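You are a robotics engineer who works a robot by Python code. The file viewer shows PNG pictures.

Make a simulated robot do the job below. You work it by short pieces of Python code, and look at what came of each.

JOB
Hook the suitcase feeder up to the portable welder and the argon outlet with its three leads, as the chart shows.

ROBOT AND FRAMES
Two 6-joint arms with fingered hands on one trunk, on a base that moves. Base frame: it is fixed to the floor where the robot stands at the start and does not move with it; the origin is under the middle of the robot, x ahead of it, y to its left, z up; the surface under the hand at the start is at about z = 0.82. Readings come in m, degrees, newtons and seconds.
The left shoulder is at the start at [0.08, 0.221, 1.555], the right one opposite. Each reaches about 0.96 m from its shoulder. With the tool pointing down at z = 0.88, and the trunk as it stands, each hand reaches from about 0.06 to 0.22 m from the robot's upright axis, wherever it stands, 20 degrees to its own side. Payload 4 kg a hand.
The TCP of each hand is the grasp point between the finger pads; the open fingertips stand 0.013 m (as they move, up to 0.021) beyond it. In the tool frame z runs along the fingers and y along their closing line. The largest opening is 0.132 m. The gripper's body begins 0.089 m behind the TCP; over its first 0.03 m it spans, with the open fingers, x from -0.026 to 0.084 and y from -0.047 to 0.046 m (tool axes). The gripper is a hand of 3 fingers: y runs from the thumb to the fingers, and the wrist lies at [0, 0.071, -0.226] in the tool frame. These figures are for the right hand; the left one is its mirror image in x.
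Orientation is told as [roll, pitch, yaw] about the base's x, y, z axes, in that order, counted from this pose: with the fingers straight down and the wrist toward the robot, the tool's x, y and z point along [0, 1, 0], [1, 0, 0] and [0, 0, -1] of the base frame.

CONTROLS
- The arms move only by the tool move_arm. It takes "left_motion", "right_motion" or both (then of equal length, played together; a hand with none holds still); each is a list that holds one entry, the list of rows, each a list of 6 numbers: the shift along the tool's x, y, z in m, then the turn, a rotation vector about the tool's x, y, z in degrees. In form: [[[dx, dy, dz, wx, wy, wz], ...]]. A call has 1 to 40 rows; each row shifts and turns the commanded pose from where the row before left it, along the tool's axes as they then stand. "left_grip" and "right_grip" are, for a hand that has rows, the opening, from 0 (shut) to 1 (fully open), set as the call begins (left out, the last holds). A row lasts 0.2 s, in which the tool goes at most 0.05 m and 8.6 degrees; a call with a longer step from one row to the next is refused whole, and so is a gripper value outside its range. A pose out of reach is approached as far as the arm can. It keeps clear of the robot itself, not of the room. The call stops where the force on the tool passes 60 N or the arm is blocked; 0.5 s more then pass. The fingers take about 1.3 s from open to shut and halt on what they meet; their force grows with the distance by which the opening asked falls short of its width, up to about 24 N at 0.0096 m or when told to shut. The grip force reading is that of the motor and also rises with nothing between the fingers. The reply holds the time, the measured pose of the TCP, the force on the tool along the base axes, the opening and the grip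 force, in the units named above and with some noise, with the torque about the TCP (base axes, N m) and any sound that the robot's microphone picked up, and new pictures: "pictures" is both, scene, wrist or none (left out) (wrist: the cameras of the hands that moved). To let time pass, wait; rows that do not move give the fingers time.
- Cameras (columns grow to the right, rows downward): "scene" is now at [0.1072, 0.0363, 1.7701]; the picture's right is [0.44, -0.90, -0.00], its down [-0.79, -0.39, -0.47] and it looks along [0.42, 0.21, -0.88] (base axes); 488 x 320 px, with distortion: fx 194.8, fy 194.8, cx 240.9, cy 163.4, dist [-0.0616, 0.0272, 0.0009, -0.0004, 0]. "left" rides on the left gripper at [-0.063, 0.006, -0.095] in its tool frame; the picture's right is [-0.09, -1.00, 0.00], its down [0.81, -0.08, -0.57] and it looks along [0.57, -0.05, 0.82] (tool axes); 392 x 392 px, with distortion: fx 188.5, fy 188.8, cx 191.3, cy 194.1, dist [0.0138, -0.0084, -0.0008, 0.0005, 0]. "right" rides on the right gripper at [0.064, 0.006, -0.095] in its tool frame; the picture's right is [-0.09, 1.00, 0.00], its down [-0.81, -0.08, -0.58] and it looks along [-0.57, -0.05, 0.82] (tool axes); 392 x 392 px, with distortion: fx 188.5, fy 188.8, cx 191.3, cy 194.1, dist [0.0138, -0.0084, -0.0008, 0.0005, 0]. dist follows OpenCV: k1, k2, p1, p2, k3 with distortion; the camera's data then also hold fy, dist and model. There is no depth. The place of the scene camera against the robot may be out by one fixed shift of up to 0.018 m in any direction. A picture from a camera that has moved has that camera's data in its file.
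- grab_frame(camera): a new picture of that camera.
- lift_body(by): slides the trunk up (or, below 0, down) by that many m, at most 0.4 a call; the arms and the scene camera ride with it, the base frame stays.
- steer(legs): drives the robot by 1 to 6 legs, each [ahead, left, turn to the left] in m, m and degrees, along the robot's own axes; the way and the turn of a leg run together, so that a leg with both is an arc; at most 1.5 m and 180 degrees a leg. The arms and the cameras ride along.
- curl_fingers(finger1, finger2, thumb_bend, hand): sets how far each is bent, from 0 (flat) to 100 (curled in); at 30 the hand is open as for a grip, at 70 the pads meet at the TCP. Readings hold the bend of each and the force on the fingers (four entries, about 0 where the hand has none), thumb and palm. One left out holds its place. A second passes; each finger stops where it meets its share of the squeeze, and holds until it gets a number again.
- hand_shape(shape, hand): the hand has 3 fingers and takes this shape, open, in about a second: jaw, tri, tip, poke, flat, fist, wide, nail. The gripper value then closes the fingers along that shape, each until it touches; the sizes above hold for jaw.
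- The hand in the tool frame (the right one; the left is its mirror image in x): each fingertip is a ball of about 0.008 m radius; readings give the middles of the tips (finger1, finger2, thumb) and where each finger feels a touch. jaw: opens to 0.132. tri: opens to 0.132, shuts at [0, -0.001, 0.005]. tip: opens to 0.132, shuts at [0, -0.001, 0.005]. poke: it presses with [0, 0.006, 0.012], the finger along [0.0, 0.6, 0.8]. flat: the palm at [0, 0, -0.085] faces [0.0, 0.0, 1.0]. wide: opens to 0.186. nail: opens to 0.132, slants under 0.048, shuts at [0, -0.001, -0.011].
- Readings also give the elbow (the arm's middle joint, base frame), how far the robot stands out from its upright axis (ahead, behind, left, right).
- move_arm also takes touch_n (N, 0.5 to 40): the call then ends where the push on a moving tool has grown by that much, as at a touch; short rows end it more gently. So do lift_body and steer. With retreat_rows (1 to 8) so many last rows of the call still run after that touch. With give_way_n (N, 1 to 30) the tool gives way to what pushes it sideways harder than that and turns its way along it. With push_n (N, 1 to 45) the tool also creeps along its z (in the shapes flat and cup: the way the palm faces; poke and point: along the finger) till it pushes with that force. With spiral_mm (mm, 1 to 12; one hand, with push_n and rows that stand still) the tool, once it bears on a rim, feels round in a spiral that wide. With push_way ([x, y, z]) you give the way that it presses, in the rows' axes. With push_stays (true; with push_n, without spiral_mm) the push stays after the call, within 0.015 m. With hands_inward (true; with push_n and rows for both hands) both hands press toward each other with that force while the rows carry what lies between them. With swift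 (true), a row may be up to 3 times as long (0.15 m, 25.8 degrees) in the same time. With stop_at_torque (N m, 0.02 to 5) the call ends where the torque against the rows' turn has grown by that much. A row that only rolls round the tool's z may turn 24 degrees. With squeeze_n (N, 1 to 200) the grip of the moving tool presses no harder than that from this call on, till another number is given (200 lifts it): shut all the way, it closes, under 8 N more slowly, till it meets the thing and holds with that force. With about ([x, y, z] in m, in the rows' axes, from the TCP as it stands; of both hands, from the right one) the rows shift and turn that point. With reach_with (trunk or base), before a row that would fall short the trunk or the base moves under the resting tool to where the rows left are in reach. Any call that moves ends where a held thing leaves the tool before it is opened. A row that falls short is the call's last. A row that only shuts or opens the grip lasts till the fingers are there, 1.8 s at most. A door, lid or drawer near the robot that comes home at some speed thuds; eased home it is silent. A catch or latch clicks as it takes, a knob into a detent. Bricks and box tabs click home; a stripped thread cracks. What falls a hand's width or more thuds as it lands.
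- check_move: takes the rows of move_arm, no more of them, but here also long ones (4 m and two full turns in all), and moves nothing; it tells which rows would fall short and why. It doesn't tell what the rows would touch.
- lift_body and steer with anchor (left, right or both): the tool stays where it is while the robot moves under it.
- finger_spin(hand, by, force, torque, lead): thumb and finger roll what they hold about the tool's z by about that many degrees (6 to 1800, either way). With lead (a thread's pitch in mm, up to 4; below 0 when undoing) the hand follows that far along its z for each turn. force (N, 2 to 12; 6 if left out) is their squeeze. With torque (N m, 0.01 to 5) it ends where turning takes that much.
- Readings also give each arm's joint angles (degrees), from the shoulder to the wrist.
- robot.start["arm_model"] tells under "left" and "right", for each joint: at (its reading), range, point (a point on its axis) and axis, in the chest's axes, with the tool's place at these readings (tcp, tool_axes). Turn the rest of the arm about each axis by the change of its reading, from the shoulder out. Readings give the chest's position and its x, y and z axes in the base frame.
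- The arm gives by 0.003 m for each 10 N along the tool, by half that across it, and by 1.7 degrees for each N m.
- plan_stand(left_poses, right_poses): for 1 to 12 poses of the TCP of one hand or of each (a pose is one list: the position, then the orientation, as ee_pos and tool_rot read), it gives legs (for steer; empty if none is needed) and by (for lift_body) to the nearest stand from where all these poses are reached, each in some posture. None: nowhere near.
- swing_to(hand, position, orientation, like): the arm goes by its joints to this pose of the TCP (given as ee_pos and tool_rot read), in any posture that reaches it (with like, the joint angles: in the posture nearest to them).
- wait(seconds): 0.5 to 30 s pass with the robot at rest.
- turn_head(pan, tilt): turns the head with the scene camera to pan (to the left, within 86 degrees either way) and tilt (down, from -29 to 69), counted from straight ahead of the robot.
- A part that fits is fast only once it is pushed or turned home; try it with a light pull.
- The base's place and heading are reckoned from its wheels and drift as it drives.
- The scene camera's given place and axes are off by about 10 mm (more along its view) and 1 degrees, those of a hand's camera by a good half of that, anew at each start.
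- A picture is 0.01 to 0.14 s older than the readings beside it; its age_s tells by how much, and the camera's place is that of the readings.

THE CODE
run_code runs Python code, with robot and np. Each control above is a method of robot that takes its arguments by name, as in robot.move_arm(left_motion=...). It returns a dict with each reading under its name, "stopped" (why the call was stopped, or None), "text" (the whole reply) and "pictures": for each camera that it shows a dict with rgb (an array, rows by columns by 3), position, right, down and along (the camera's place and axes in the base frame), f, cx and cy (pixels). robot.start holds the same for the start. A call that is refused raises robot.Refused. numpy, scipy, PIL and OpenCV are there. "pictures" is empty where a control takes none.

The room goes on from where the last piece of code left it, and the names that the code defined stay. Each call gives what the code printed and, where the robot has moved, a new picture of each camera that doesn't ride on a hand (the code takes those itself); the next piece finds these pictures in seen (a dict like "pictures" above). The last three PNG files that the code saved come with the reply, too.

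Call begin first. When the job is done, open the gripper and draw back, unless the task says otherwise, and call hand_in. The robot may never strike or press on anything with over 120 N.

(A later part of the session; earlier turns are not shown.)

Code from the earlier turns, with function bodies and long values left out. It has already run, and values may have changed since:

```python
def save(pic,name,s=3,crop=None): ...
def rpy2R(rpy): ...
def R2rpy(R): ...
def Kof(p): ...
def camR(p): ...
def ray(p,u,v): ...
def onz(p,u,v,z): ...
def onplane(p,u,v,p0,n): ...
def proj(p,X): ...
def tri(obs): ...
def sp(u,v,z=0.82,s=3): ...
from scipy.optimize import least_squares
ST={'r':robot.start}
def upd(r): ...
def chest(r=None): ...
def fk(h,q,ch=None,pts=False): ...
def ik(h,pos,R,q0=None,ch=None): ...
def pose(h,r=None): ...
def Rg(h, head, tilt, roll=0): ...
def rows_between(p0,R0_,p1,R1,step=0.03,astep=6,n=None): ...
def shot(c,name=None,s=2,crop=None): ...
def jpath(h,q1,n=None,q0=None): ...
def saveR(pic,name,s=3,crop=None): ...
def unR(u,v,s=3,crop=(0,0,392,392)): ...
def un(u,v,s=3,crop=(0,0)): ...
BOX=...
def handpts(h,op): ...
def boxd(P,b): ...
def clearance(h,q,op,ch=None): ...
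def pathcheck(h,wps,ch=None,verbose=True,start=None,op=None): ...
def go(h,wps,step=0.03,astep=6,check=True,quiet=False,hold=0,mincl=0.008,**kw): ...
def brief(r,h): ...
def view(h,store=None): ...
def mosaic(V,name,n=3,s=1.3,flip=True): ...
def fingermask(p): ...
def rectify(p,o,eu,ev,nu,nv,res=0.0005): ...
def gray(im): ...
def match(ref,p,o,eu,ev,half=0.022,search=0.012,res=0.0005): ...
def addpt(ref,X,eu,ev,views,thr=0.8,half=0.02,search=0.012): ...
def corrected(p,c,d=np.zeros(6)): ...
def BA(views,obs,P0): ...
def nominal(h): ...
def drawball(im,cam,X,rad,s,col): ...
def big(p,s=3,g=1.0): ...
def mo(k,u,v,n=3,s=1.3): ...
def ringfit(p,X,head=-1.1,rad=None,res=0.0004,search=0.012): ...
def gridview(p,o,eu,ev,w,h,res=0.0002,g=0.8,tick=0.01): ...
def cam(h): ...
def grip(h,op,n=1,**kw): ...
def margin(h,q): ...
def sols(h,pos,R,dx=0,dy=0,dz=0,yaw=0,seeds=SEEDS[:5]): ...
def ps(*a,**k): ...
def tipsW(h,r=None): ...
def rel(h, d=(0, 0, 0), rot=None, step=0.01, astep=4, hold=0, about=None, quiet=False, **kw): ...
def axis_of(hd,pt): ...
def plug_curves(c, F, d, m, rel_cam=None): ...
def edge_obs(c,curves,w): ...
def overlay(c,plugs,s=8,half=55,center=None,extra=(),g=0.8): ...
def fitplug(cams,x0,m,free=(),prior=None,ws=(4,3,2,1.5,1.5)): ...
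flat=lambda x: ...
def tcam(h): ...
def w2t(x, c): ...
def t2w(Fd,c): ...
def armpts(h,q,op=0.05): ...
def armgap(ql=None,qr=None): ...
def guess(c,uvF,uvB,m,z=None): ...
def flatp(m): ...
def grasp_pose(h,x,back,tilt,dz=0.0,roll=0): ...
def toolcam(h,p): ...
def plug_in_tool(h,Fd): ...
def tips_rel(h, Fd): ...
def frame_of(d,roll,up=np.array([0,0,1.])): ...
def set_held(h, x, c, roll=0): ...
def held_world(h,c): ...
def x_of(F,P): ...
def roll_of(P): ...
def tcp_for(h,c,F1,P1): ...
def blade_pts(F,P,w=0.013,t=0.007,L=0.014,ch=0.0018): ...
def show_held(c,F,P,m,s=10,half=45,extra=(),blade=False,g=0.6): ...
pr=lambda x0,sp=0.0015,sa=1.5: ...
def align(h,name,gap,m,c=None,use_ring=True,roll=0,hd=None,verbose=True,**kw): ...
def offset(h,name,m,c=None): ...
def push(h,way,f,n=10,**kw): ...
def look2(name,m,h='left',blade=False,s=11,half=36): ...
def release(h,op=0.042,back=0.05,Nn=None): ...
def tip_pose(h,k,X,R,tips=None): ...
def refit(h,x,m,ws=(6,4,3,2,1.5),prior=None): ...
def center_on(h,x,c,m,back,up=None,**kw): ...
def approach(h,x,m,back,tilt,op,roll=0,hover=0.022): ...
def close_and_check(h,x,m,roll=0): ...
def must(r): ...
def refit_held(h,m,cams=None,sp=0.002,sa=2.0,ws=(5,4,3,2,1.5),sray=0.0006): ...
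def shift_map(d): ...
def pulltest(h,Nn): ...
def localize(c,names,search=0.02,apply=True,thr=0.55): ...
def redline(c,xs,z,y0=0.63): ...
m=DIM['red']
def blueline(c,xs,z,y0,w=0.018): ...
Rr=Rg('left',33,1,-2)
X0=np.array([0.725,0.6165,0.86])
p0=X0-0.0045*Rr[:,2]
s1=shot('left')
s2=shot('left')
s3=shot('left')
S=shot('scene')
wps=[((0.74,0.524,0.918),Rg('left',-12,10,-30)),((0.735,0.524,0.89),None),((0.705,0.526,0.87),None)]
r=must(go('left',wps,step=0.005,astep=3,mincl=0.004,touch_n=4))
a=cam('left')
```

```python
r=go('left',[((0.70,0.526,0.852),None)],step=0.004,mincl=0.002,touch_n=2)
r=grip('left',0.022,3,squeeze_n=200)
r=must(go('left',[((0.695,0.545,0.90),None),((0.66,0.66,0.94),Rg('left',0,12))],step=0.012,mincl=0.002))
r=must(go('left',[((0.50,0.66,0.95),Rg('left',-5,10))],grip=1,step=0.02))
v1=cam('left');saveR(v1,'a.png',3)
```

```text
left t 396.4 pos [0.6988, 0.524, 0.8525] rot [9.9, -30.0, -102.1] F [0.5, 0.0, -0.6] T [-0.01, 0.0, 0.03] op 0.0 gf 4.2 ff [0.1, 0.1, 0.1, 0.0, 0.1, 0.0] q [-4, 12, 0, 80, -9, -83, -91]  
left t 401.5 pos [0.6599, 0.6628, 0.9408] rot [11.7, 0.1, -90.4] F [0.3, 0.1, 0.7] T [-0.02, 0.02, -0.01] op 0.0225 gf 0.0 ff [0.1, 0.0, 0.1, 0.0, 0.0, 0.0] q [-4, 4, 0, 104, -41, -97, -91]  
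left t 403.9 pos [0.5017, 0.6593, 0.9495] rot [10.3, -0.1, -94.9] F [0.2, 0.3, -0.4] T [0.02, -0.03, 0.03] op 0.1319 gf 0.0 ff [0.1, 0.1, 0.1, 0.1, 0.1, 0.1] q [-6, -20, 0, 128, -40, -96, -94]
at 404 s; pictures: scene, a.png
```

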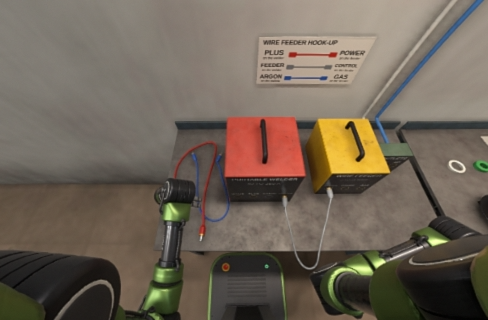

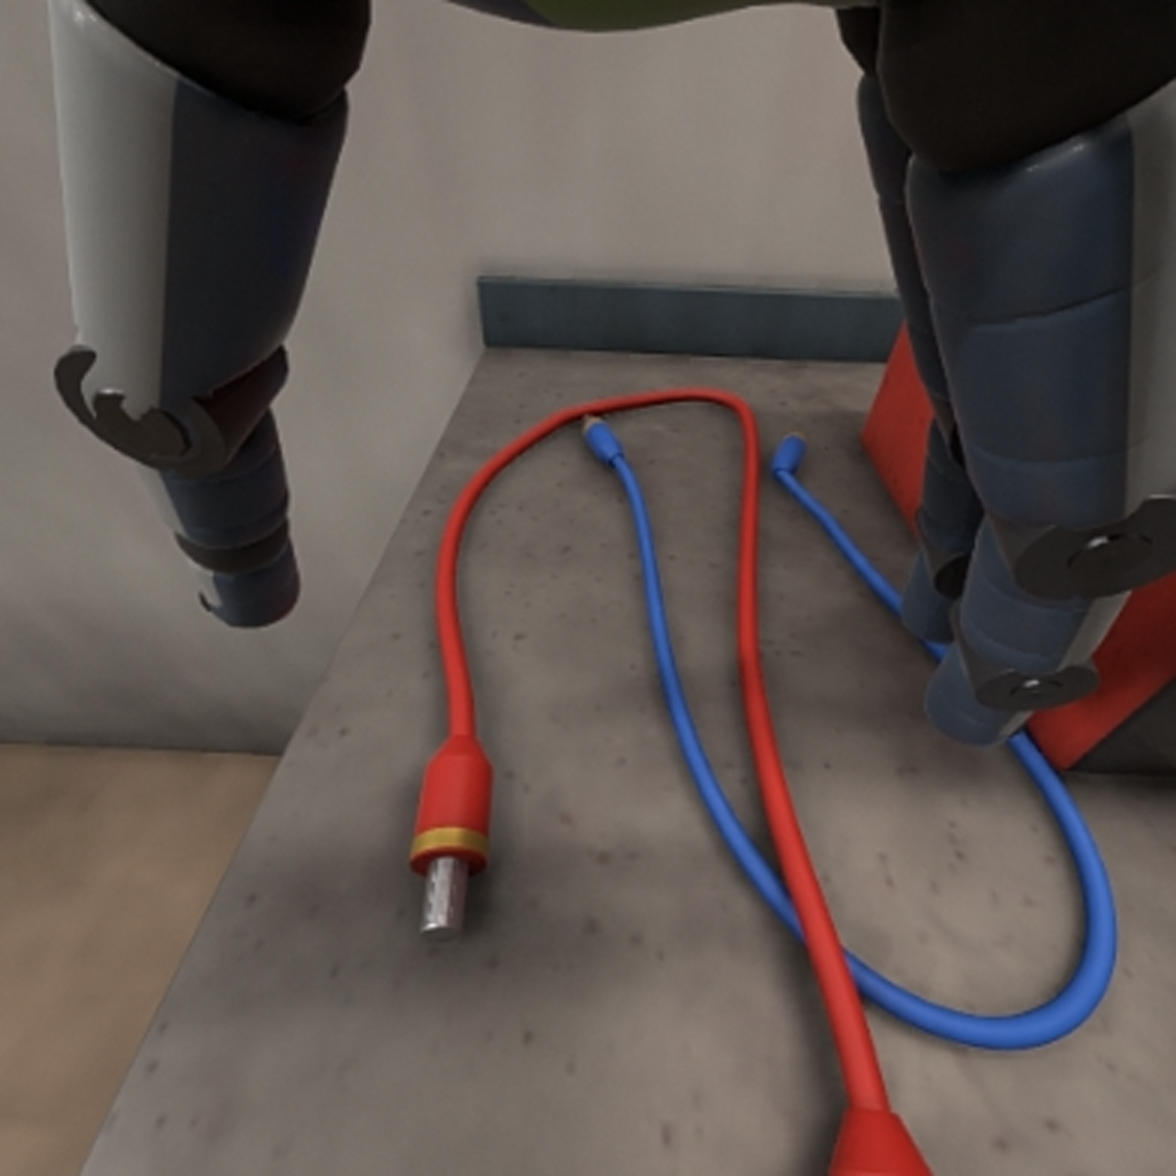

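```python
x2=guess(v1,unR(449,858),unR(463,738),m);x2,_,e=fitplug([v1],x2,m,prior=flatp(m));print(x2,e)
print(chest()[0],ST['r']['robot x, y, heading'])
S5=[[-20,10,0,66,44,-70,105]]
for bx,by,dz in[(-0.03,0.60,0.12),(0.0,0.62,0.12),(0.0,0.66,0.12),(0.03,0.66,0.12),(0.03,0.66,0.05)]:
    k=dict(dx=bx-0.1286,dy=by-0.396,dz=dz,seeds=S5)
    print(bx,by,dz,'R',ps('right',(0.408,0.588,0.838),Rg('right',175,12),**k),ps('right',(0.408,0.588,0.90),Rg('right',175,12),**k),'L',ps('left',(0.514,0.706,0.838),Rg('left',186,12),**k),ps('left',(0.514,0.706,0.90),Rg('left',186,12),**k))
```

```text
[   0.4948    0.7042    0.8343 -174.6627    0.0491] 0.012
[0.1309 0.3986 1.466 ] [0.1286, 0.396, -0.5]
-0.03 0.6 0.12 R [[-19, 14, 53, 45, -66, 99]] [[-19, 9, 71, 42, -76, 108]] L [] [[-4, 25, 47, 42, -79, 94]]
0.0 0.62 0.12 R [[-17, 7, 61, 45, -69, 99]] [[-17, 3, 78, 42, -78, 108]] L [[-7, 28, 30, 46, -67, 85]] [[-7, 19, 56, 42, -79, 98]]
0.0 0.66 0.12 R [[-11, 5, 64, 44, -73, 96]] [[-11, 1, 79, 42, -82, 104]] L [[-12, 31, 24, 48, -62, 86]] [[-12, 20, 54, 43, -76, 101]]
0.03 0.66 0.12 R [[-12, 0, 69, 44, -73, 97]] [[-12, -3, 84, 42, -81, 105]] L [[-13, 21, 42, 46, -67, 93]] [[-13, 14, 63, 43, -77, 103]]
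0.03 0.66 0.05 R [[-12, -4, 86, 42, -83, 106]] [[-12, -5, 98, 41, -90, 113]] L [[-13, 14, 65, 42, -78, 105]] [[-13, 12, 78, 41, -87, 112]]
at 404 s; pictures: none, as the robot has not moved
```

```python
r=upd(robot.lift_body(by=0.09))
r=upd(robot.steer(legs=[[-0.11,0,0],[0,0.235,0.5]]));print(r['robot x, y, heading'],r['stopped'],r['left_ee_pos'],r['right_ee_pos'])
def jcheck(h,qs,op=0.06,other=True):
    q=np.array(ST['r'][h+'_joint angles'],float);W=[];cl={k:9 for k in BOX};gap=9;zs=[]
    for q1 in qs:
        n=max(2,int(np.ceil(np.abs(np.array(q1)-q).max()/5)))
        for i in range(1,n+1):
            qq=q+(np.array(q1)-q)*i/n;W.append(fk(h,qq));zs.append(W[-1][0])
            for k,v in clearance(h,qq,op).items(): cl[k]=min(cl[k],v)
            if other and i%2==0: gap=min(gap,armgap(**{'ql' if h=='left' else 'qr':qq}))
        q=np.array(q1,float)
    zs=np.array(zs);print(h,{k:round(float(v),3) for k,v in cl.items() if v<0.15},'armgap %.3f'%gap,'tcp range',zs.min(0).round(2),zs.max(0).round(2))
    return W
qL,e=ik('left',np.array([0.52,0.74,0.93]),Rg('left',184,12),S5[0]);print(qL,e)
qR,e=ik('right',np.array([0.39,0.52,0.95]),Rg('right',175,12),S5[0]);print(qR,e)
WL=jcheck('left',[qL]);qm=qR.copy();qm[0]=45;WR=jcheck('right',[qm,qR])
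```

```text
[0.0192, 0.634, 0.1] None [0.3925, 0.8978, 1.0376] [0.167, -0.0298, 1.0432]
[ -5.1599  13.5311   0.      74.1535  41.4172 -91.5857 103.1615] 8.791874591394919e-10
[ -5.5243  -7.5279   0.     102.2265  41.5562 -95.7818 109.0703] 1.8509939504424742e-10
left {'table': 0.081} armgap 0.341 tcp range [0.4  0.74 0.92] [0.57 0.89 1.03]
right {'feeder': 0.127, 'welder': -0.004, 'table': 0.102} armgap 0.298 tcp range [ 0.18 -0.03  0.94] [0.41 0.52 1.04]
at 410 s; pictures: scene
```

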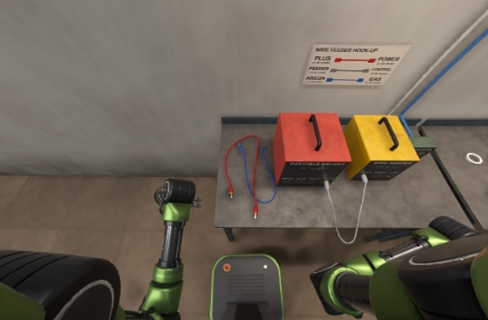

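```python
r=must(go('left',WL,astep=8.4,step=0.049,grip=0.045/0.132))
qm=np.array([60,-20,0,115,42,-98,109.]);qm2=np.array([0,-20,0,113,42,-98,109.])
WR=jcheck('right',[qm,qm2,qR])
pathcheck('right',WR,verbose=False);print(ST['cl'])
r=must(go('right',WR,astep=8.4,step=0.049,grip=0.045/0.132,mincl=0.02))
a=cam('left');b=cam('right');mosaic([a,b],'a.png',2,2)
```

```text
left t 418.1 pos [0.5201, 0.7409, 0.9306] rot [12.2, -0.1, 94.1] F [-0.1, 0.4, -1.0] T [-0.03, 0.01, 0.0] op 0.0443 gf 0.1 ff [0.1, 0.1, 0.0, 0.0, 0.0, 0.0] q [-5, 13, 0, 76, 41, -92, 104]  
right {'welder': 0.028, 'table': 0.108} armgap 0.179 tcp range [ 0.17 -0.03  0.95] [0.39 0.52 1.04]
{'feeder': np.float64(0.2072236826315449), 'welder': np.float64(0.027842225205986837), 'outlet': np.float64(0.4034454336148001), 'table': np.float64(0.10609102633578665), 'wall': np.float64(0.4176497273079466)}
right t 429.4 pos [0.393, 0.5234, 0.9487] rot [-11.9, -0.3, -95.0] F [-0.7, 0.3, -0.2] T [0.02, 0.0, -0.02] op 0.0446 gf 0.1 ff [0.0, 0.0, 0.0, 0.0, 0.0, 0.0] q [-6, -8, 0, 103, 41, -95, 110]
at 430 s; pictures: scene, a.png
```

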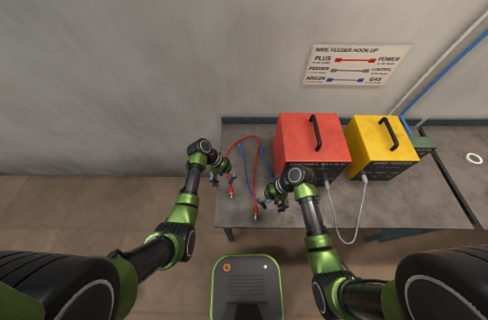

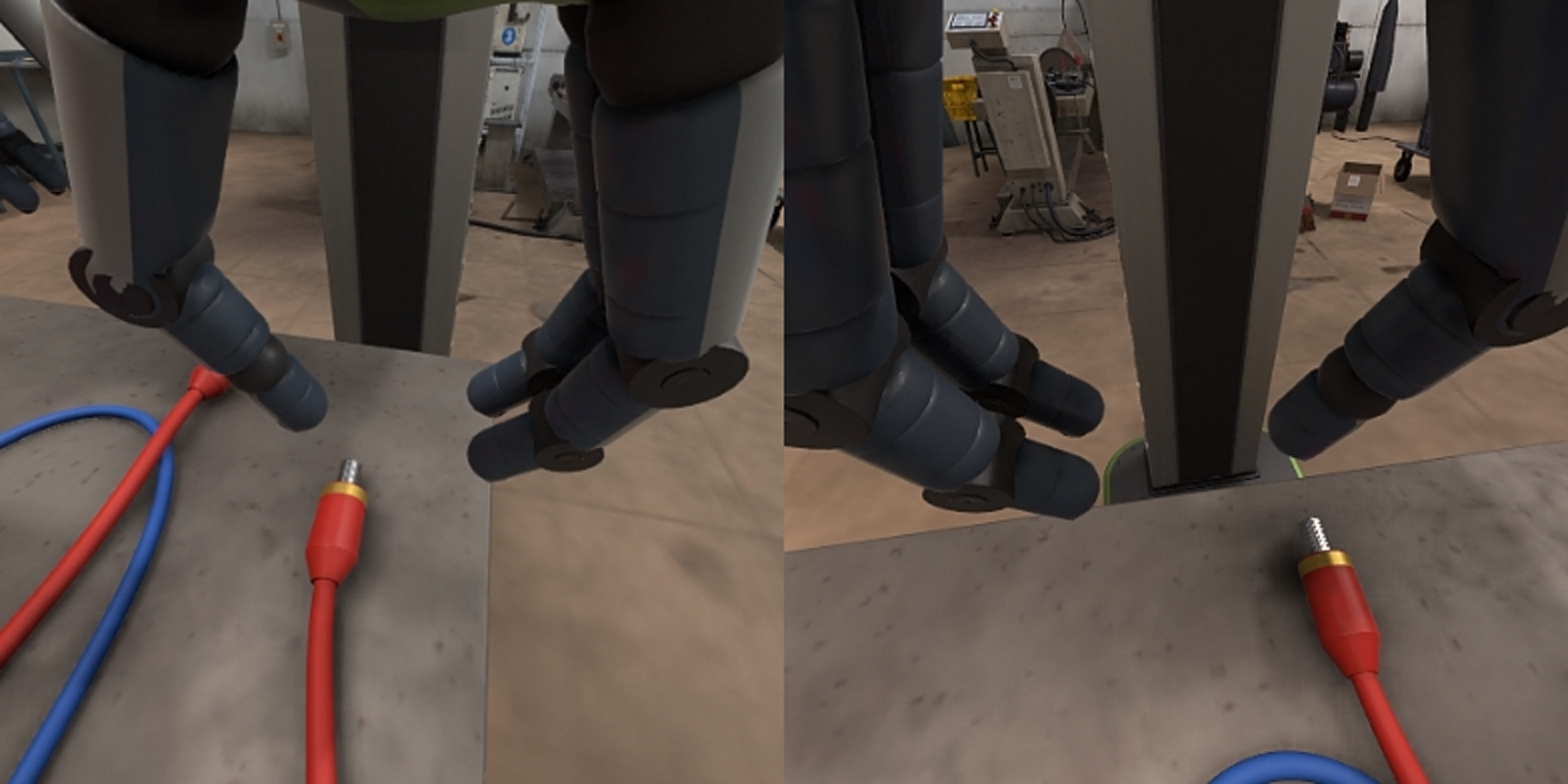

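```python
def unM(k,u,v,s=2): return unR(u-784*k,v,s)
xr=guess(b,unM(1,1323,572),unM(1,1366,675),m);xr,_,e=fitplug([b],xr,m,prior=flatp(m),ws=(5,4,3,2,1.5));print(xr,e)
xl=guess(a,unM(0,345,498),unM(0,324,582),m);xl,_,e=fitplug([a],xl,m,prior=flatp(m),ws=(5,4,3,2,1.5));print(xl,e)
xr,b=approach('right',xr,m,0.0212,12,0.04,roll=1.5)
print(armgap())
save(show_held(b,xr[:3],frame_of(axis_of(*xr[3:]),0),m,7,65),'a.png',1)
```

```text
[  0.394    0.5877   0.8344 174.321   -0.0132] 0.124
[   0.493     0.7075    0.834  -174.8371   -0.1114] 0.044
[  0.3938   0.5894   0.8343 173.6609  -0.1714] 0.22 [[35.3, 30.5, 17.7], [11.7, 31.8, 23.2], [22.5, -26.2, 19.3]]
[  0.3938   0.5885   0.8353 173.8931  -0.1913] 0.254 [[33.2, 28.0, 6.5], [9.6, 29.2, 12.0], [20.5, -28.7, 8.1]]
right t 438.1 pos [0.415, 0.5894, 0.8363] rot [-12.1, -1.6, -95.5] F [-0.4, -0.4, 2.4] T [-0.07, -0.03, -0.04] op 0.0398 gf 0.1 ff [1.9, 0.1, 0.1, 0.0, 0.0, 0.0] q [-16, 1, 0, 75, 41, -74, 105] STOP stopped in row 11 (right hand): the force on the tool changed by as much as was asked; the commanded pose now lies on the row's line, as far along as the tool got
   >> stopped in row 11 (right hand): the force on the tool changed by as much as was asked; the commanded pose now lies on the row's line, as far along as the tool got
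[0.8297 0.8354 0.8314]
[  0.3949   0.5881   0.8353 174.1063  -0.2581] 0.218 [[32.7, 28.3, -7.6], [9.3, 28.8, -1.8], [20.5, -29.1, -5.9]]
0.07810809946504953
at 439 s; pictures: scene, a.png
```

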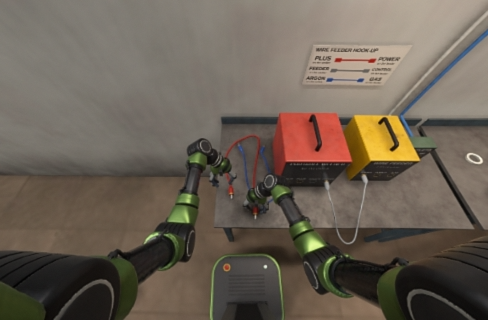

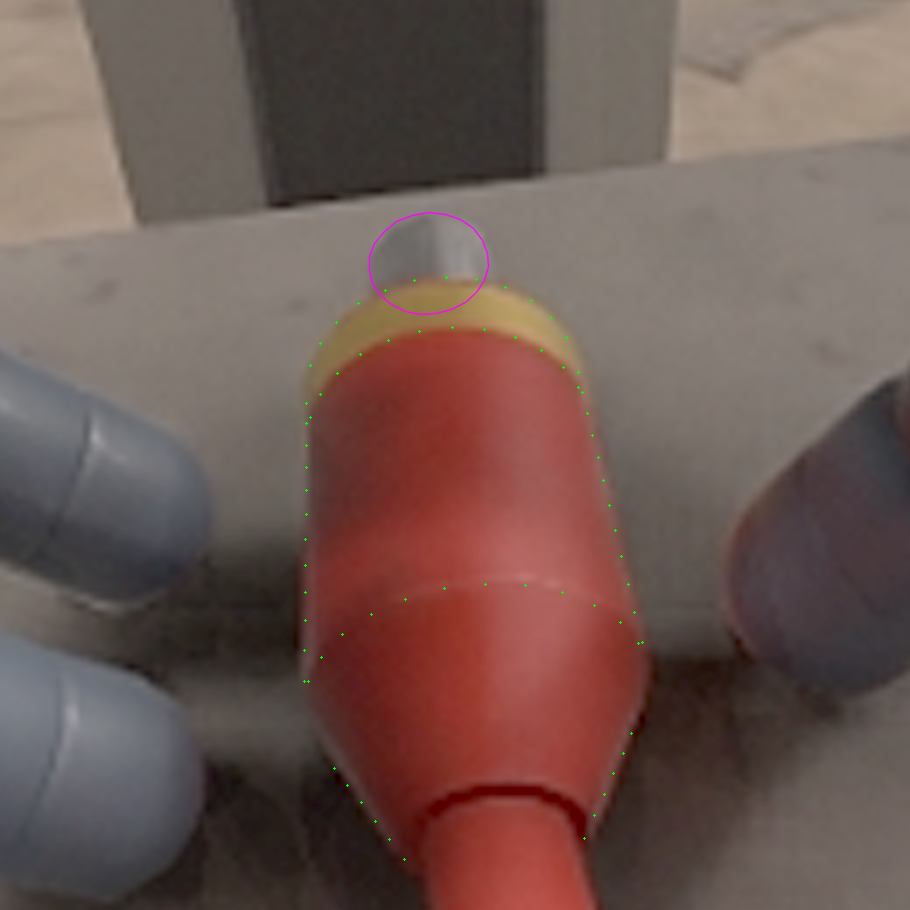

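```python
r=rel('right',(0.0005,0,0.002),quiet=True);print(tipsW('right')[:,2])
r=grip('right',0,5,squeeze_n=200)
xr,b=close_and_check('right',xr,m)
xl,a=approach('left',xl,m,0.0212,12,0.04,roll=-1.5)
print(armgap())
save(np.hstack([show_held(a,xl[:3],frame_of(axis_of(*xl[3:]),0),m,6,65),show_held(b,xr[:3],frame_of(axis_of(*xr[3:]),0),m,6,65)]),'a.png',1)
```

```text
[0.832  0.8377 0.8337]
right t 442.3 pos [0.4151, 0.5885, 0.8387] rot [-12.2, -1.5, -95.5] F [0.3, -0.1, -0.8] T [0.02, 0.02, 0.02] op 0.0206 gf 24.0 ff [11.7, 10.6, 0.0, 0.0, 23.1, 0.1] q [-16, 1, 0, 75, 41, -74, 106]  
[  0.3932   0.5871   0.8354 172.7678  -0.1135] 0.232 [[34.6, 16.6, -5.8], [11.0, 17.5, -0.6], [22.4, -17.4, -1.6]]
[   0.4926    0.7065    0.8339 -174.1243   -0.0804] 0.058 [[31.9, -27.1, 21.1], [8.3, -27.4, 26.0], [19.9, 29.6, 23.5]]
[   0.4945    0.7061    0.8332 -174.9078   -0.1348] 0.191 [[31.1, -27.5, 5.4], [7.5, -27.4, 10.3], [20.0, 29.4, 7.8]]
left t 450.3 pos [0.5183, 0.7115, 0.838] rot [11.9, -1.7, 95.0] F [-1.2, 0.4, 0.5] T [0.03, 0.02, 0.01] op 0.0387 gf 0.2 ff [0.3, 0.0, 0.0, 0.1, 0.1, 0.1] q [-10, 18, 0, 53, 42, -75, 96] STOP stopped in row 9 (left hand): the force on the tool changed by as much as was asked; the commanded pose now lies on the row's line, as far along as the tool got
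   >> stopped in row 9 (left hand): the force on the tool changed by as much as was asked; the commanded pose now lies on the row's line, as far along as the tool got
[0.8307 0.8356 0.833 ]
[   0.4929    0.7083    0.8343 -174.631    -0.1924] 0.236 [[32.9, -28.8, -3.8], [9.3, -28.8, 1.1], [21.4, 28.0, -1.5]]
0.057382330172852755
at 451 s; pictures: scene, a.png
```

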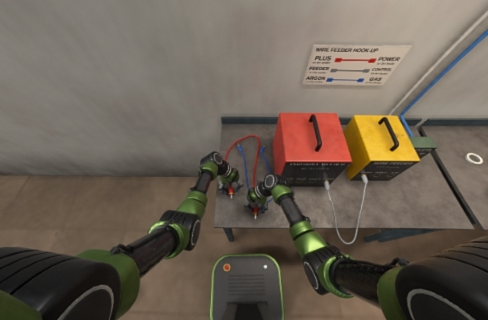

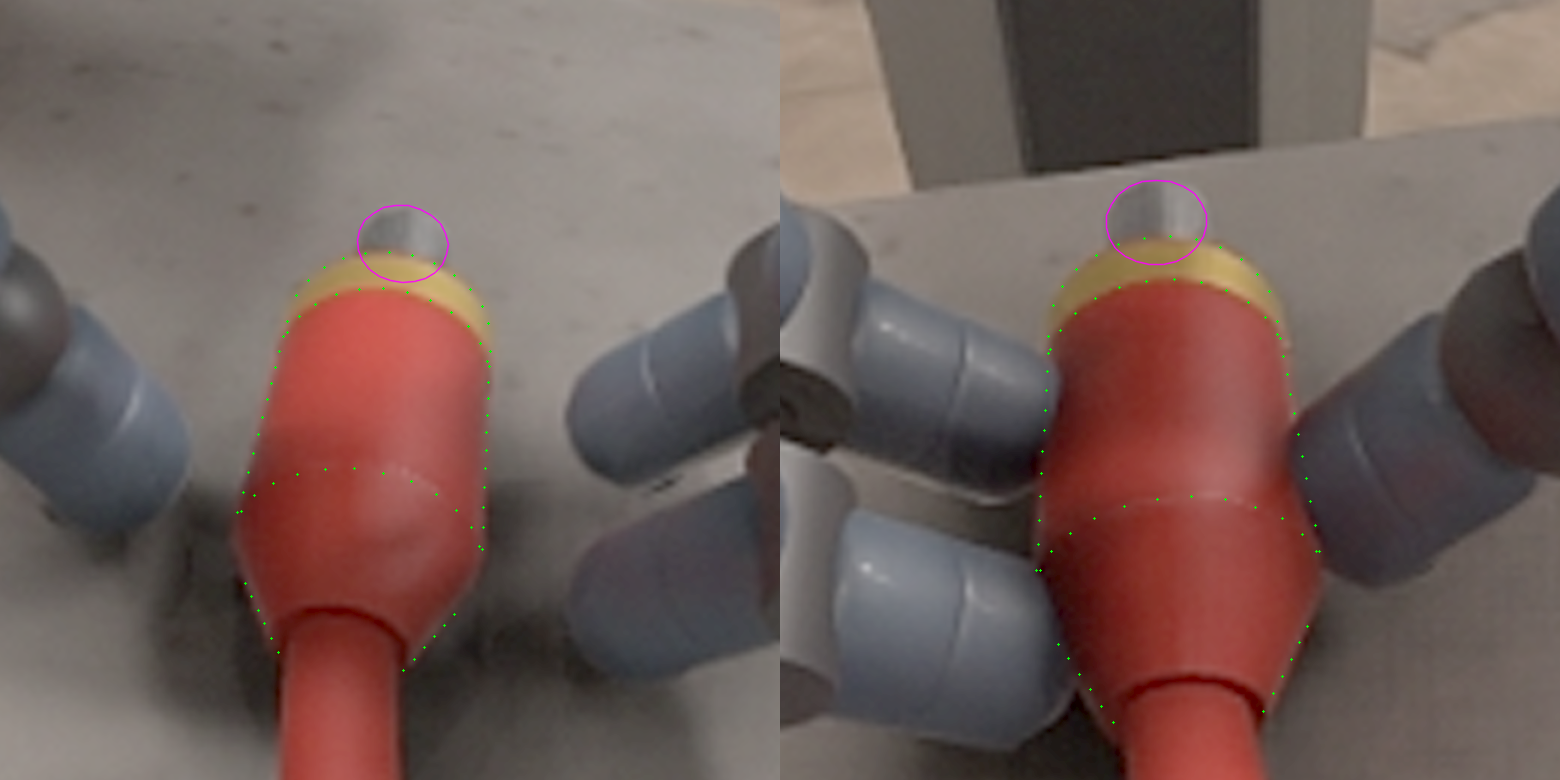

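```python
r=rel('left',(0,0.0003,0.0005),quiet=True)
r=grip('left',0,5,squeeze_n=200)
xl,a=close_and_check('left',xl,m)
def ikpos(h,pos,wrist,q0):
    def f(x): return fk(h,[x[0],x[1],0,x[2],*wrist])[0]-np.array(pos)
    s=least_squares(f,[q0[0],q0[1],max(q0[3],20)],bounds=([-107,-66,5],[107,124,145]));assert np.linalg.norm(s.fun)<0.002,(h,pos,s.fun,s.x)
    return np.array([s.x[0],s.x[1],0,s.x[2],*wrist])
def dual_plan(QL,QR,dq=4.0,op=0.03):
    ql=np.array(ST['r']['left_joint angles'],float);qr=np.array(ST['r']['right_joint angles'],float);seq=[(ql,qr)]
    for a_,b_ in zip(QL,QR):
        a_=ql if a_ is None else np.array(a_,float);b_=qr if b_ is None else np.array(b_,float)
        n=max(1,int(np.ceil(max(np.abs(a_-ql).max(),np.abs(b_-qr).max())/dq)),int(np.ceil(max(np.linalg.norm(fk('left',a_)[0]-fk('left',ql)[0]),np.linalg.norm(fk('right',b_)[0]-fk('right',qr)[0]))/0.02)))
        seq+=[(ql+(a_-ql)*i/n,qr+(b_-qr)*i/n) for i in range(1,n+1)];ql,qr=a_,b_
        print('  L',fk('left',ql)[0].round(2),ql.round(),'R',fk('right',qr)[0].round(2),qr.round(),n)
    for k,h in enumerate(('left','right')):
        cl=[clearance(h,s[k],op) for s in seq[1:]];print(h,{b_:round(float(min(c[b_] for c in cl)),3) for b_ in BOX if min(c[b_] for c in cl)<0.1})
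    print('armgap',round(min(armgap(*s) for s in seq[::2]),3),'rows',len(seq)-1)
    return seq
def dual_run(seq,**kw):
    rows={}
    for k,h in enumerate(('left','right')):
        Ps=[fk(h,s[k]) for s in seq];rows[h]=[rows_between(*Ps[i],*Ps[i+1],n=1)[0] for i in range(len(Ps)-1)]
    for i in range(0,len(seq)-1,40):
        r=upd(robot.move_arm(left_motion=[rows['left'][i:i+40]],right_motion=[rows['right'][i:i+40]],**kw))
        if r['stopped'] or 'out of reach' in r['text']: break
    brief(r,'left');brief(r,'right');return r
def both(dl,dr,step=0.006,**kw):
    n=int(np.ceil(max(np.linalg.norm(dl),np.linalg.norm(dr))/step));rows={}
    for h,d in(('left',dl),('right',dr)):
        p,R=pose(h);rows[h]=rows_between(p,R,p+np.array(d),R,n=n)
    r=upd(robot.move_arm(left_motion=[rows['left']],right_motion=[rows['right']],**kw));brief(r,'left');brief(r,'right');return r
must(both((0,0.005,0.05),(0,-0.005,0.05)))
ql=ST['r']['left_joint angles'];qr=ST['r']['right_joint angles']
QL=[ikpos('left',p,w,ql) for p,w in[((0.55,0.75,1.02),(35,-80,85)),((0.67,0.78,1.16),(15,-70,40)),((0.76,0.78,1.25),(0,-60,5))]]
QR=[ikpos('right',p,w,qr) for p,w in[((0.45,0.56,1.04),(35,-85,90)),((0.61,0.53,1.21),(15,-70,40)),((0.74,0.52,1.29),(0,-60,5))]]
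seq=dual_plan(QL,QR)
```

```text
left t 454.4 pos [0.518, 0.7115, 0.8378] rot [11.9, -1.7, 95.0] F [0.1, 0.6, 0.2] T [0.01, -0.07, 0.01] op 0.0211 gf 24.4 ff [11.4, 11.8, 0.0, 0.0, 23.4, 0.0] q [-10, 18, 0, 53, 42, -75, 96]  
[   0.4922    0.7085    0.8343 -173.6283   -0.0534] 0.223 [[35.2, -16.7, -3.6], [11.0, -17.6, 1.2], [22.3, 18.7, 0.2]]
left t 457.3 pos [0.5174, 0.7174, 0.8859] rot [11.9, -1.7, 95.0] F [0.1, -1.0, -1.2] T [-0.01, 0.06, 0.01] op 0.0208 gf 23.7 ff [10.8, 11.3, 0.1, 0.1, 22.2, 0.0] q [-9, 14, 0, 67, 40, -83, 103]  
right t 457.3 pos [0.4152, 0.5816, 0.8886] rot [-12.2, -1.5, -95.5] F [0.8, 0.6, -0.3] T [-0.03, 0.01, -0.01] op 0.0202 gf 24.3 ff [10.8, 10.6, 0.1, 0.0, 22.3, 0.0] q [-16, -2, 0, 87, 40, -82, 111]  
  L [0.55 0.75 1.02] [ -8.  -3.   0. 108.  35. -80.  85.] R [0.45 0.56 1.04] [-15. -14.   0. 122.  35. -85.  90.] 11
  L [0.67 0.78 1.16] [ -9.   1.   0. 113.  15. -70.  40.] R [0.61 0.53 1.21] [-14.  -8.   0. 126.  15. -70.  40.] 13
  L [0.76 0.78 1.25] [ -7.  11.   0. 104.   0. -60.   5.] R [0.74 0.52 1.29] [-10.   9.   0. 110.   0. -60.   5.] 9
left {'table': 0.056}
right {'welder': 0.034, 'table': 0.061}
armgap 0.068 rows 33
at 457 s; pictures: scene
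```

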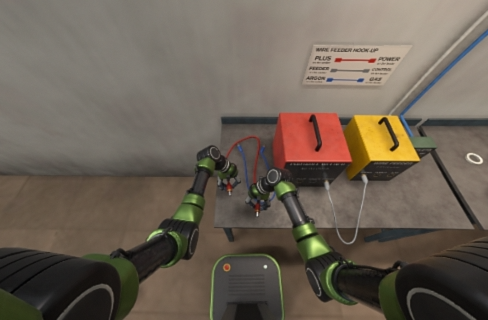

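```python
r=must(dual_run(seq[:12]))
S1=shot('scene')
r=must(dual_run(seq[11:25]))
S2=shot('scene');a=cam('left');b=cam('right')
save(np.hstack([s['rgb'][60:250,160:330] for s in(S1,S2)]),'b.png',4.5);mosaic([a,b],'a.png',2,2)
```

```text
left t 460.1 pos [0.5543, 0.7492, 1.0182] rot [-25.2, -4.1, 87.0] F [-0.6, -0.6, -1.4] T [-0.01, 0.07, 0.01] op 0.0211 gf 23.6 ff [10.4, 12.3, 0.0, 0.0, 22.9, 0.0] q [-7, -3, 0, 107, 35, -80, 85]  
right t 460.1 pos [0.4538, 0.5596, 1.04] rot [22.0, -3.7, -79.6] F [0.6, -0.3, -0.9] T [0.02, 0.07, 0.0] op 0.0202 gf 24.0 ff [10.3, 10.9, 0.0, 0.0, 22.2, 0.0] q [-15, -13, 0, 122, 35, -85, 90]  
left t 463.3 pos [0.6728, 0.7826, 1.1579] rot [-63.3, -46.3, 77.4] F [1.0, -0.3, -1.5] T [0.05, 0.01, -0.01] op 0.0212 gf 23.8 ff [10.5, 12.1, 0.0, 0.0, 23.5, 0.0] q [-8, 1, 0, 112, 15, -70, 40]  
right t 463.3 pos [0.6139, 0.5303, 1.2094] rot [72.0, -47.1, -78.4] F [0.4, 0.6, -1.2] T [-0.01, 0.04, -0.05] op 0.0208 gf 24.1 ff [11.9, 11.4, 0.1, 0.0, 24.7, 0.1] q [-14, -7, 0, 126, 14, -70, 40]
at 466 s; pictures: scene, b.png, a.png
```

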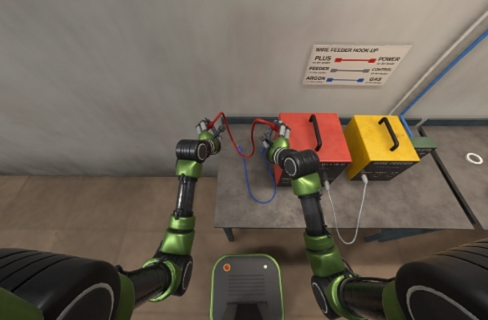

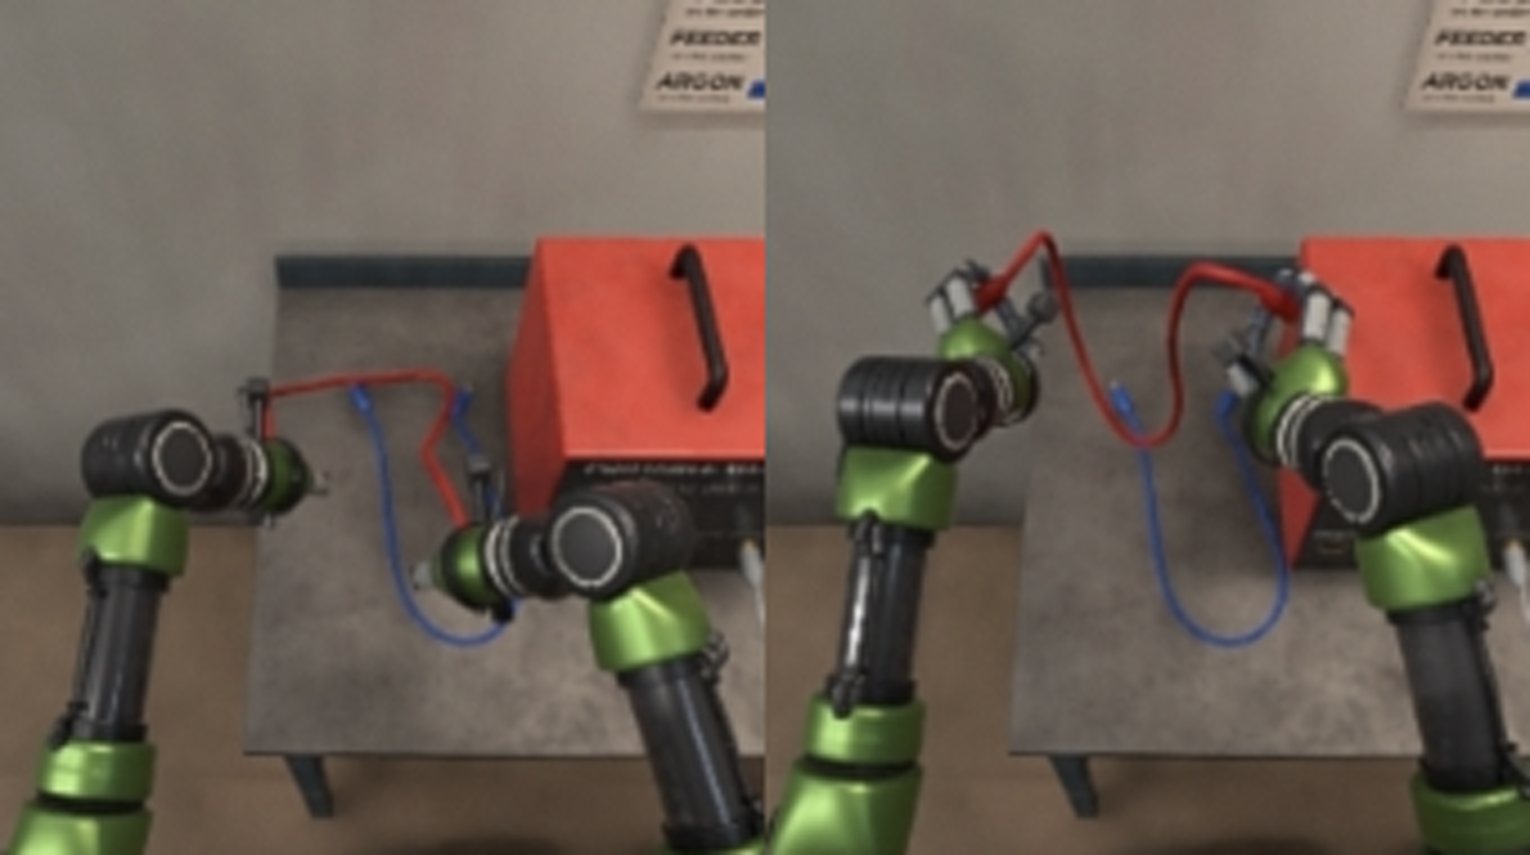

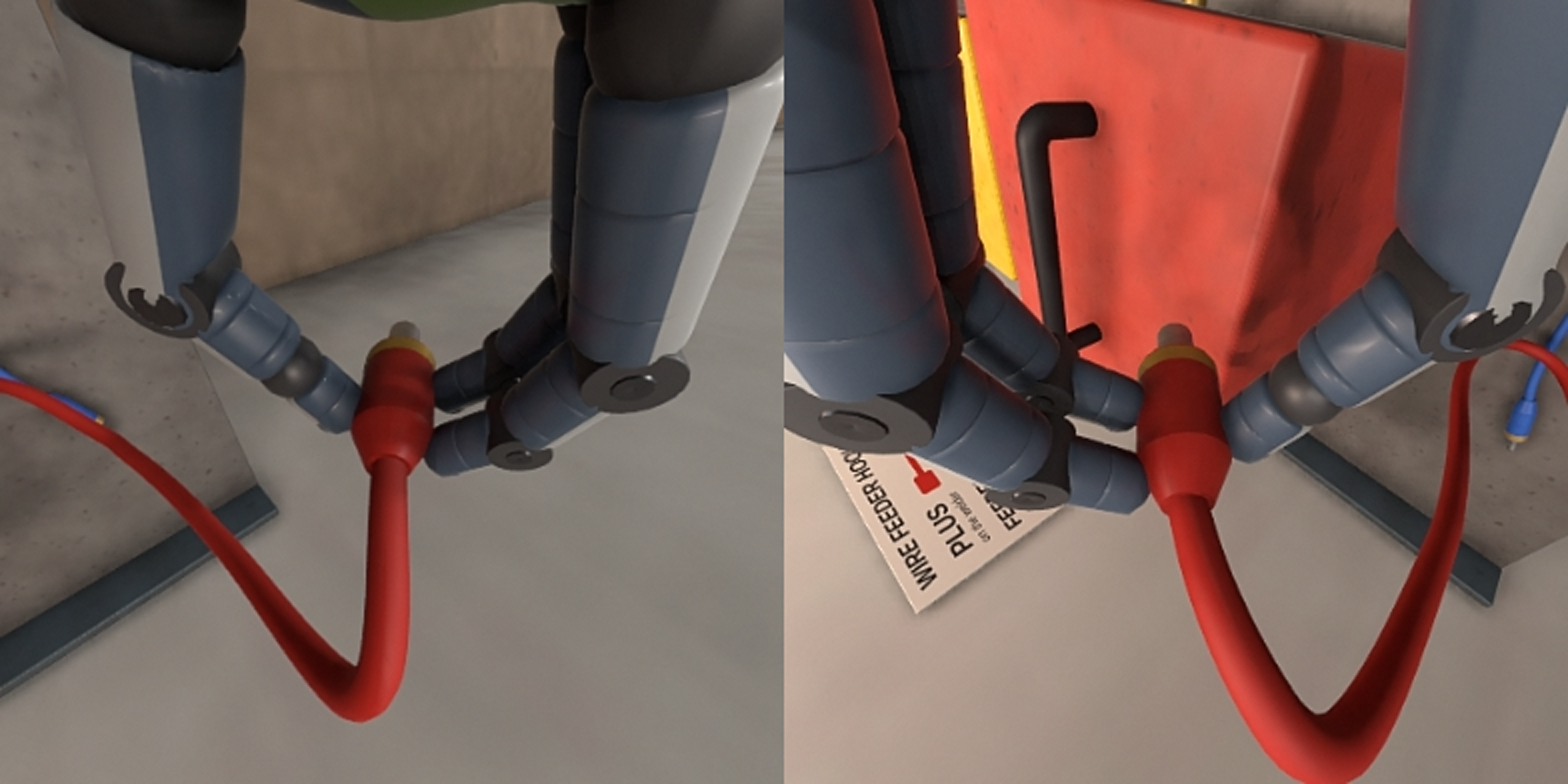

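```python
s0=[-5,-20,0,130,-42,-80,-80]
qLt,e=ik('left',np.array([0.47,0.86,1.25]),Rg('left',0,50),s0);print(qLt,e)
qRt,e=ik('right',np.array([0.47,0.44,1.25]),Rg('right',0,50),s0);print(qRt,e)
ql=ST['r']['left_joint angles'];qr=ST['r']['right_joint angles']
QL=[ikpos('left',(0.60,0.82,1.23),(-10,-75,-5),ql),qLt]
QR=[ikpos('right',(0.58,0.51,1.25),(-10,-75,-5),qr),qRt]
seq=dual_plan(QL,QR)
```

```text
[-20.9215 -14.1314   0.     147.     -56.4191 -96.3851 -75.376 ] 0.012920314001576992
[ -26.7491  -13.0083    0.      147.      -59.4701 -100.4142  -73.8409] 0.0062605577271903695
  L [0.6  0.82 1.23] [ -7. -11.   0. 131. -10. -75.  -5.] R [0.58 0.51 1.25] [-14. -12.   0. 135. -10. -75.  -5.] 12
  L [0.48 0.86 1.24] [-21. -14.   0. 147. -56. -96. -75.] R [0.47 0.44 1.25] [ -27.  -13.    0.  147.  -59. -100.  -74.] 18
left {}
right {'welder': 0.098}
armgap 0.106 rows 30
at 466 s; pictures: none, as the robot has not moved
```

```python
ql=ST['r']['left_joint angles'];qr=ST['r']['right_joint angles']
seq=dual_plan([ikpos('left',(0.66,0.81,1.24),(0,-70,15),ql)],[ikpos('right',(0.63,0.52,1.26),(0,-70,15),qr)])
r=must(dual_run(seq))
r=upd(robot.lift_body(by=0.028))
r=upd(robot.steer(legs=[[-0.16,0,0]]));print(r['robot x, y, heading'],r['stopped'])
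qLt,e=ik('left',np.array([0.42,0.87,1.27]),Rg('left',0,50),s0);print(qLt,e)
qRt,e=ik('right',np.array([0.42,0.40,1.27]),Rg('right',0,50),s0);print(qRt,e)
seq=dual_plan([qLt],[qRt])
```

```text
L [0.66 0.81 1.24] [ -7.  -2.   0. 122.   0. -70.  15.] R [0.63 0.52 1.26] [-14.  -5.   0. 127.   0. -70.  15.] 7
left {}
right {}
armgap 0.105 rows 7
left t 467.8 pos [0.6643, 0.8074, 1.2374] rot [-81.1, -78.5, 83.7] F [0.0, -0.2, -0.9] T [0.06, 0.03, 0.01] op 0.0212 gf 24.1 ff [10.6, 11.8, 0.1, 0.0, 23.8, 0.0] q [-8, -2, 0, 122, 0, -70, 15]  
right t 467.8 pos [0.6339, 0.5191, 1.2581] rot [92.3, -78.0, -87.9] F [0.3, -0.5, -1.4] T [-0.03, 0.04, -0.02] op 0.0209 gf 24.5 ff [12.0, 11.0, 0.1, 0.0, 24.9, 0.0] q [-13, -5, 0, 127, 0, -70, 15]  
[-0.1425, 0.6351, -0.1] None
[-10.1797   0.2228   0.     133.1343 -47.3771 -90.0166 -80.383 ] 2.1446281467939696e-13
[-10.5517   0.2367   0.     133.1465 -47.7316 -90.2706 -80.2029] 4.774255729709356e-13
  L [0.42 0.87 1.27] [-10.   0.   0. 133. -47. -90. -80.] R [0.42 0.4  1.27] [-11.   0.   0. 133. -48. -90. -80.] 24
left {}
right {}
armgap 0.111 rows 24
at 472 s; pictures: scene
```

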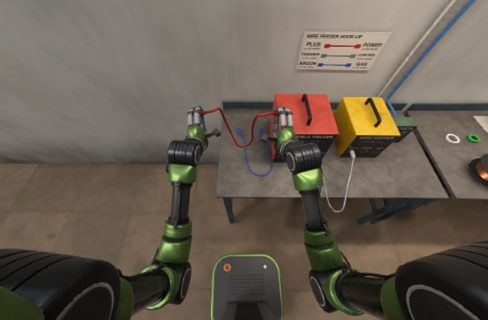

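```python
r=must(dual_run(seq))
r=upd(robot.wait(seconds=1.5));S=shot('scene');save(S,'b.png',5,(130,70,400,270))
a=cam('left');b=cam('right');mosaic([a,b],'a.png',2,2)
```

```text
left t 480.9 pos [0.4215, 0.8715, 1.2688] rot [50.1, -0.1, -89.7] F [-0.3, -0.1, -1.2] T [-0.01, -0.03, 0.02] op 0.0204 gf 24.2 ff [10.5, 11.3, 0.1, 0.0, 21.6, 0.0] q [-10, 0, 0, 133, -48, -90, -80]  
right t 480.9 pos [0.4223, 0.3986, 1.2675] rot [-49.7, 0.1, 89.8] F [-0.1, 0.2, -0.6] T [0.02, 0.01, -0.01] op 0.0206 gf 24.5 ff [13.0, 9.9, 0.0, 0.0, 23.0, 0.0] q [-10, 0, 0, 133, -48, -90, -80]
at 484 s; pictures: scene, b.png, a.png
```

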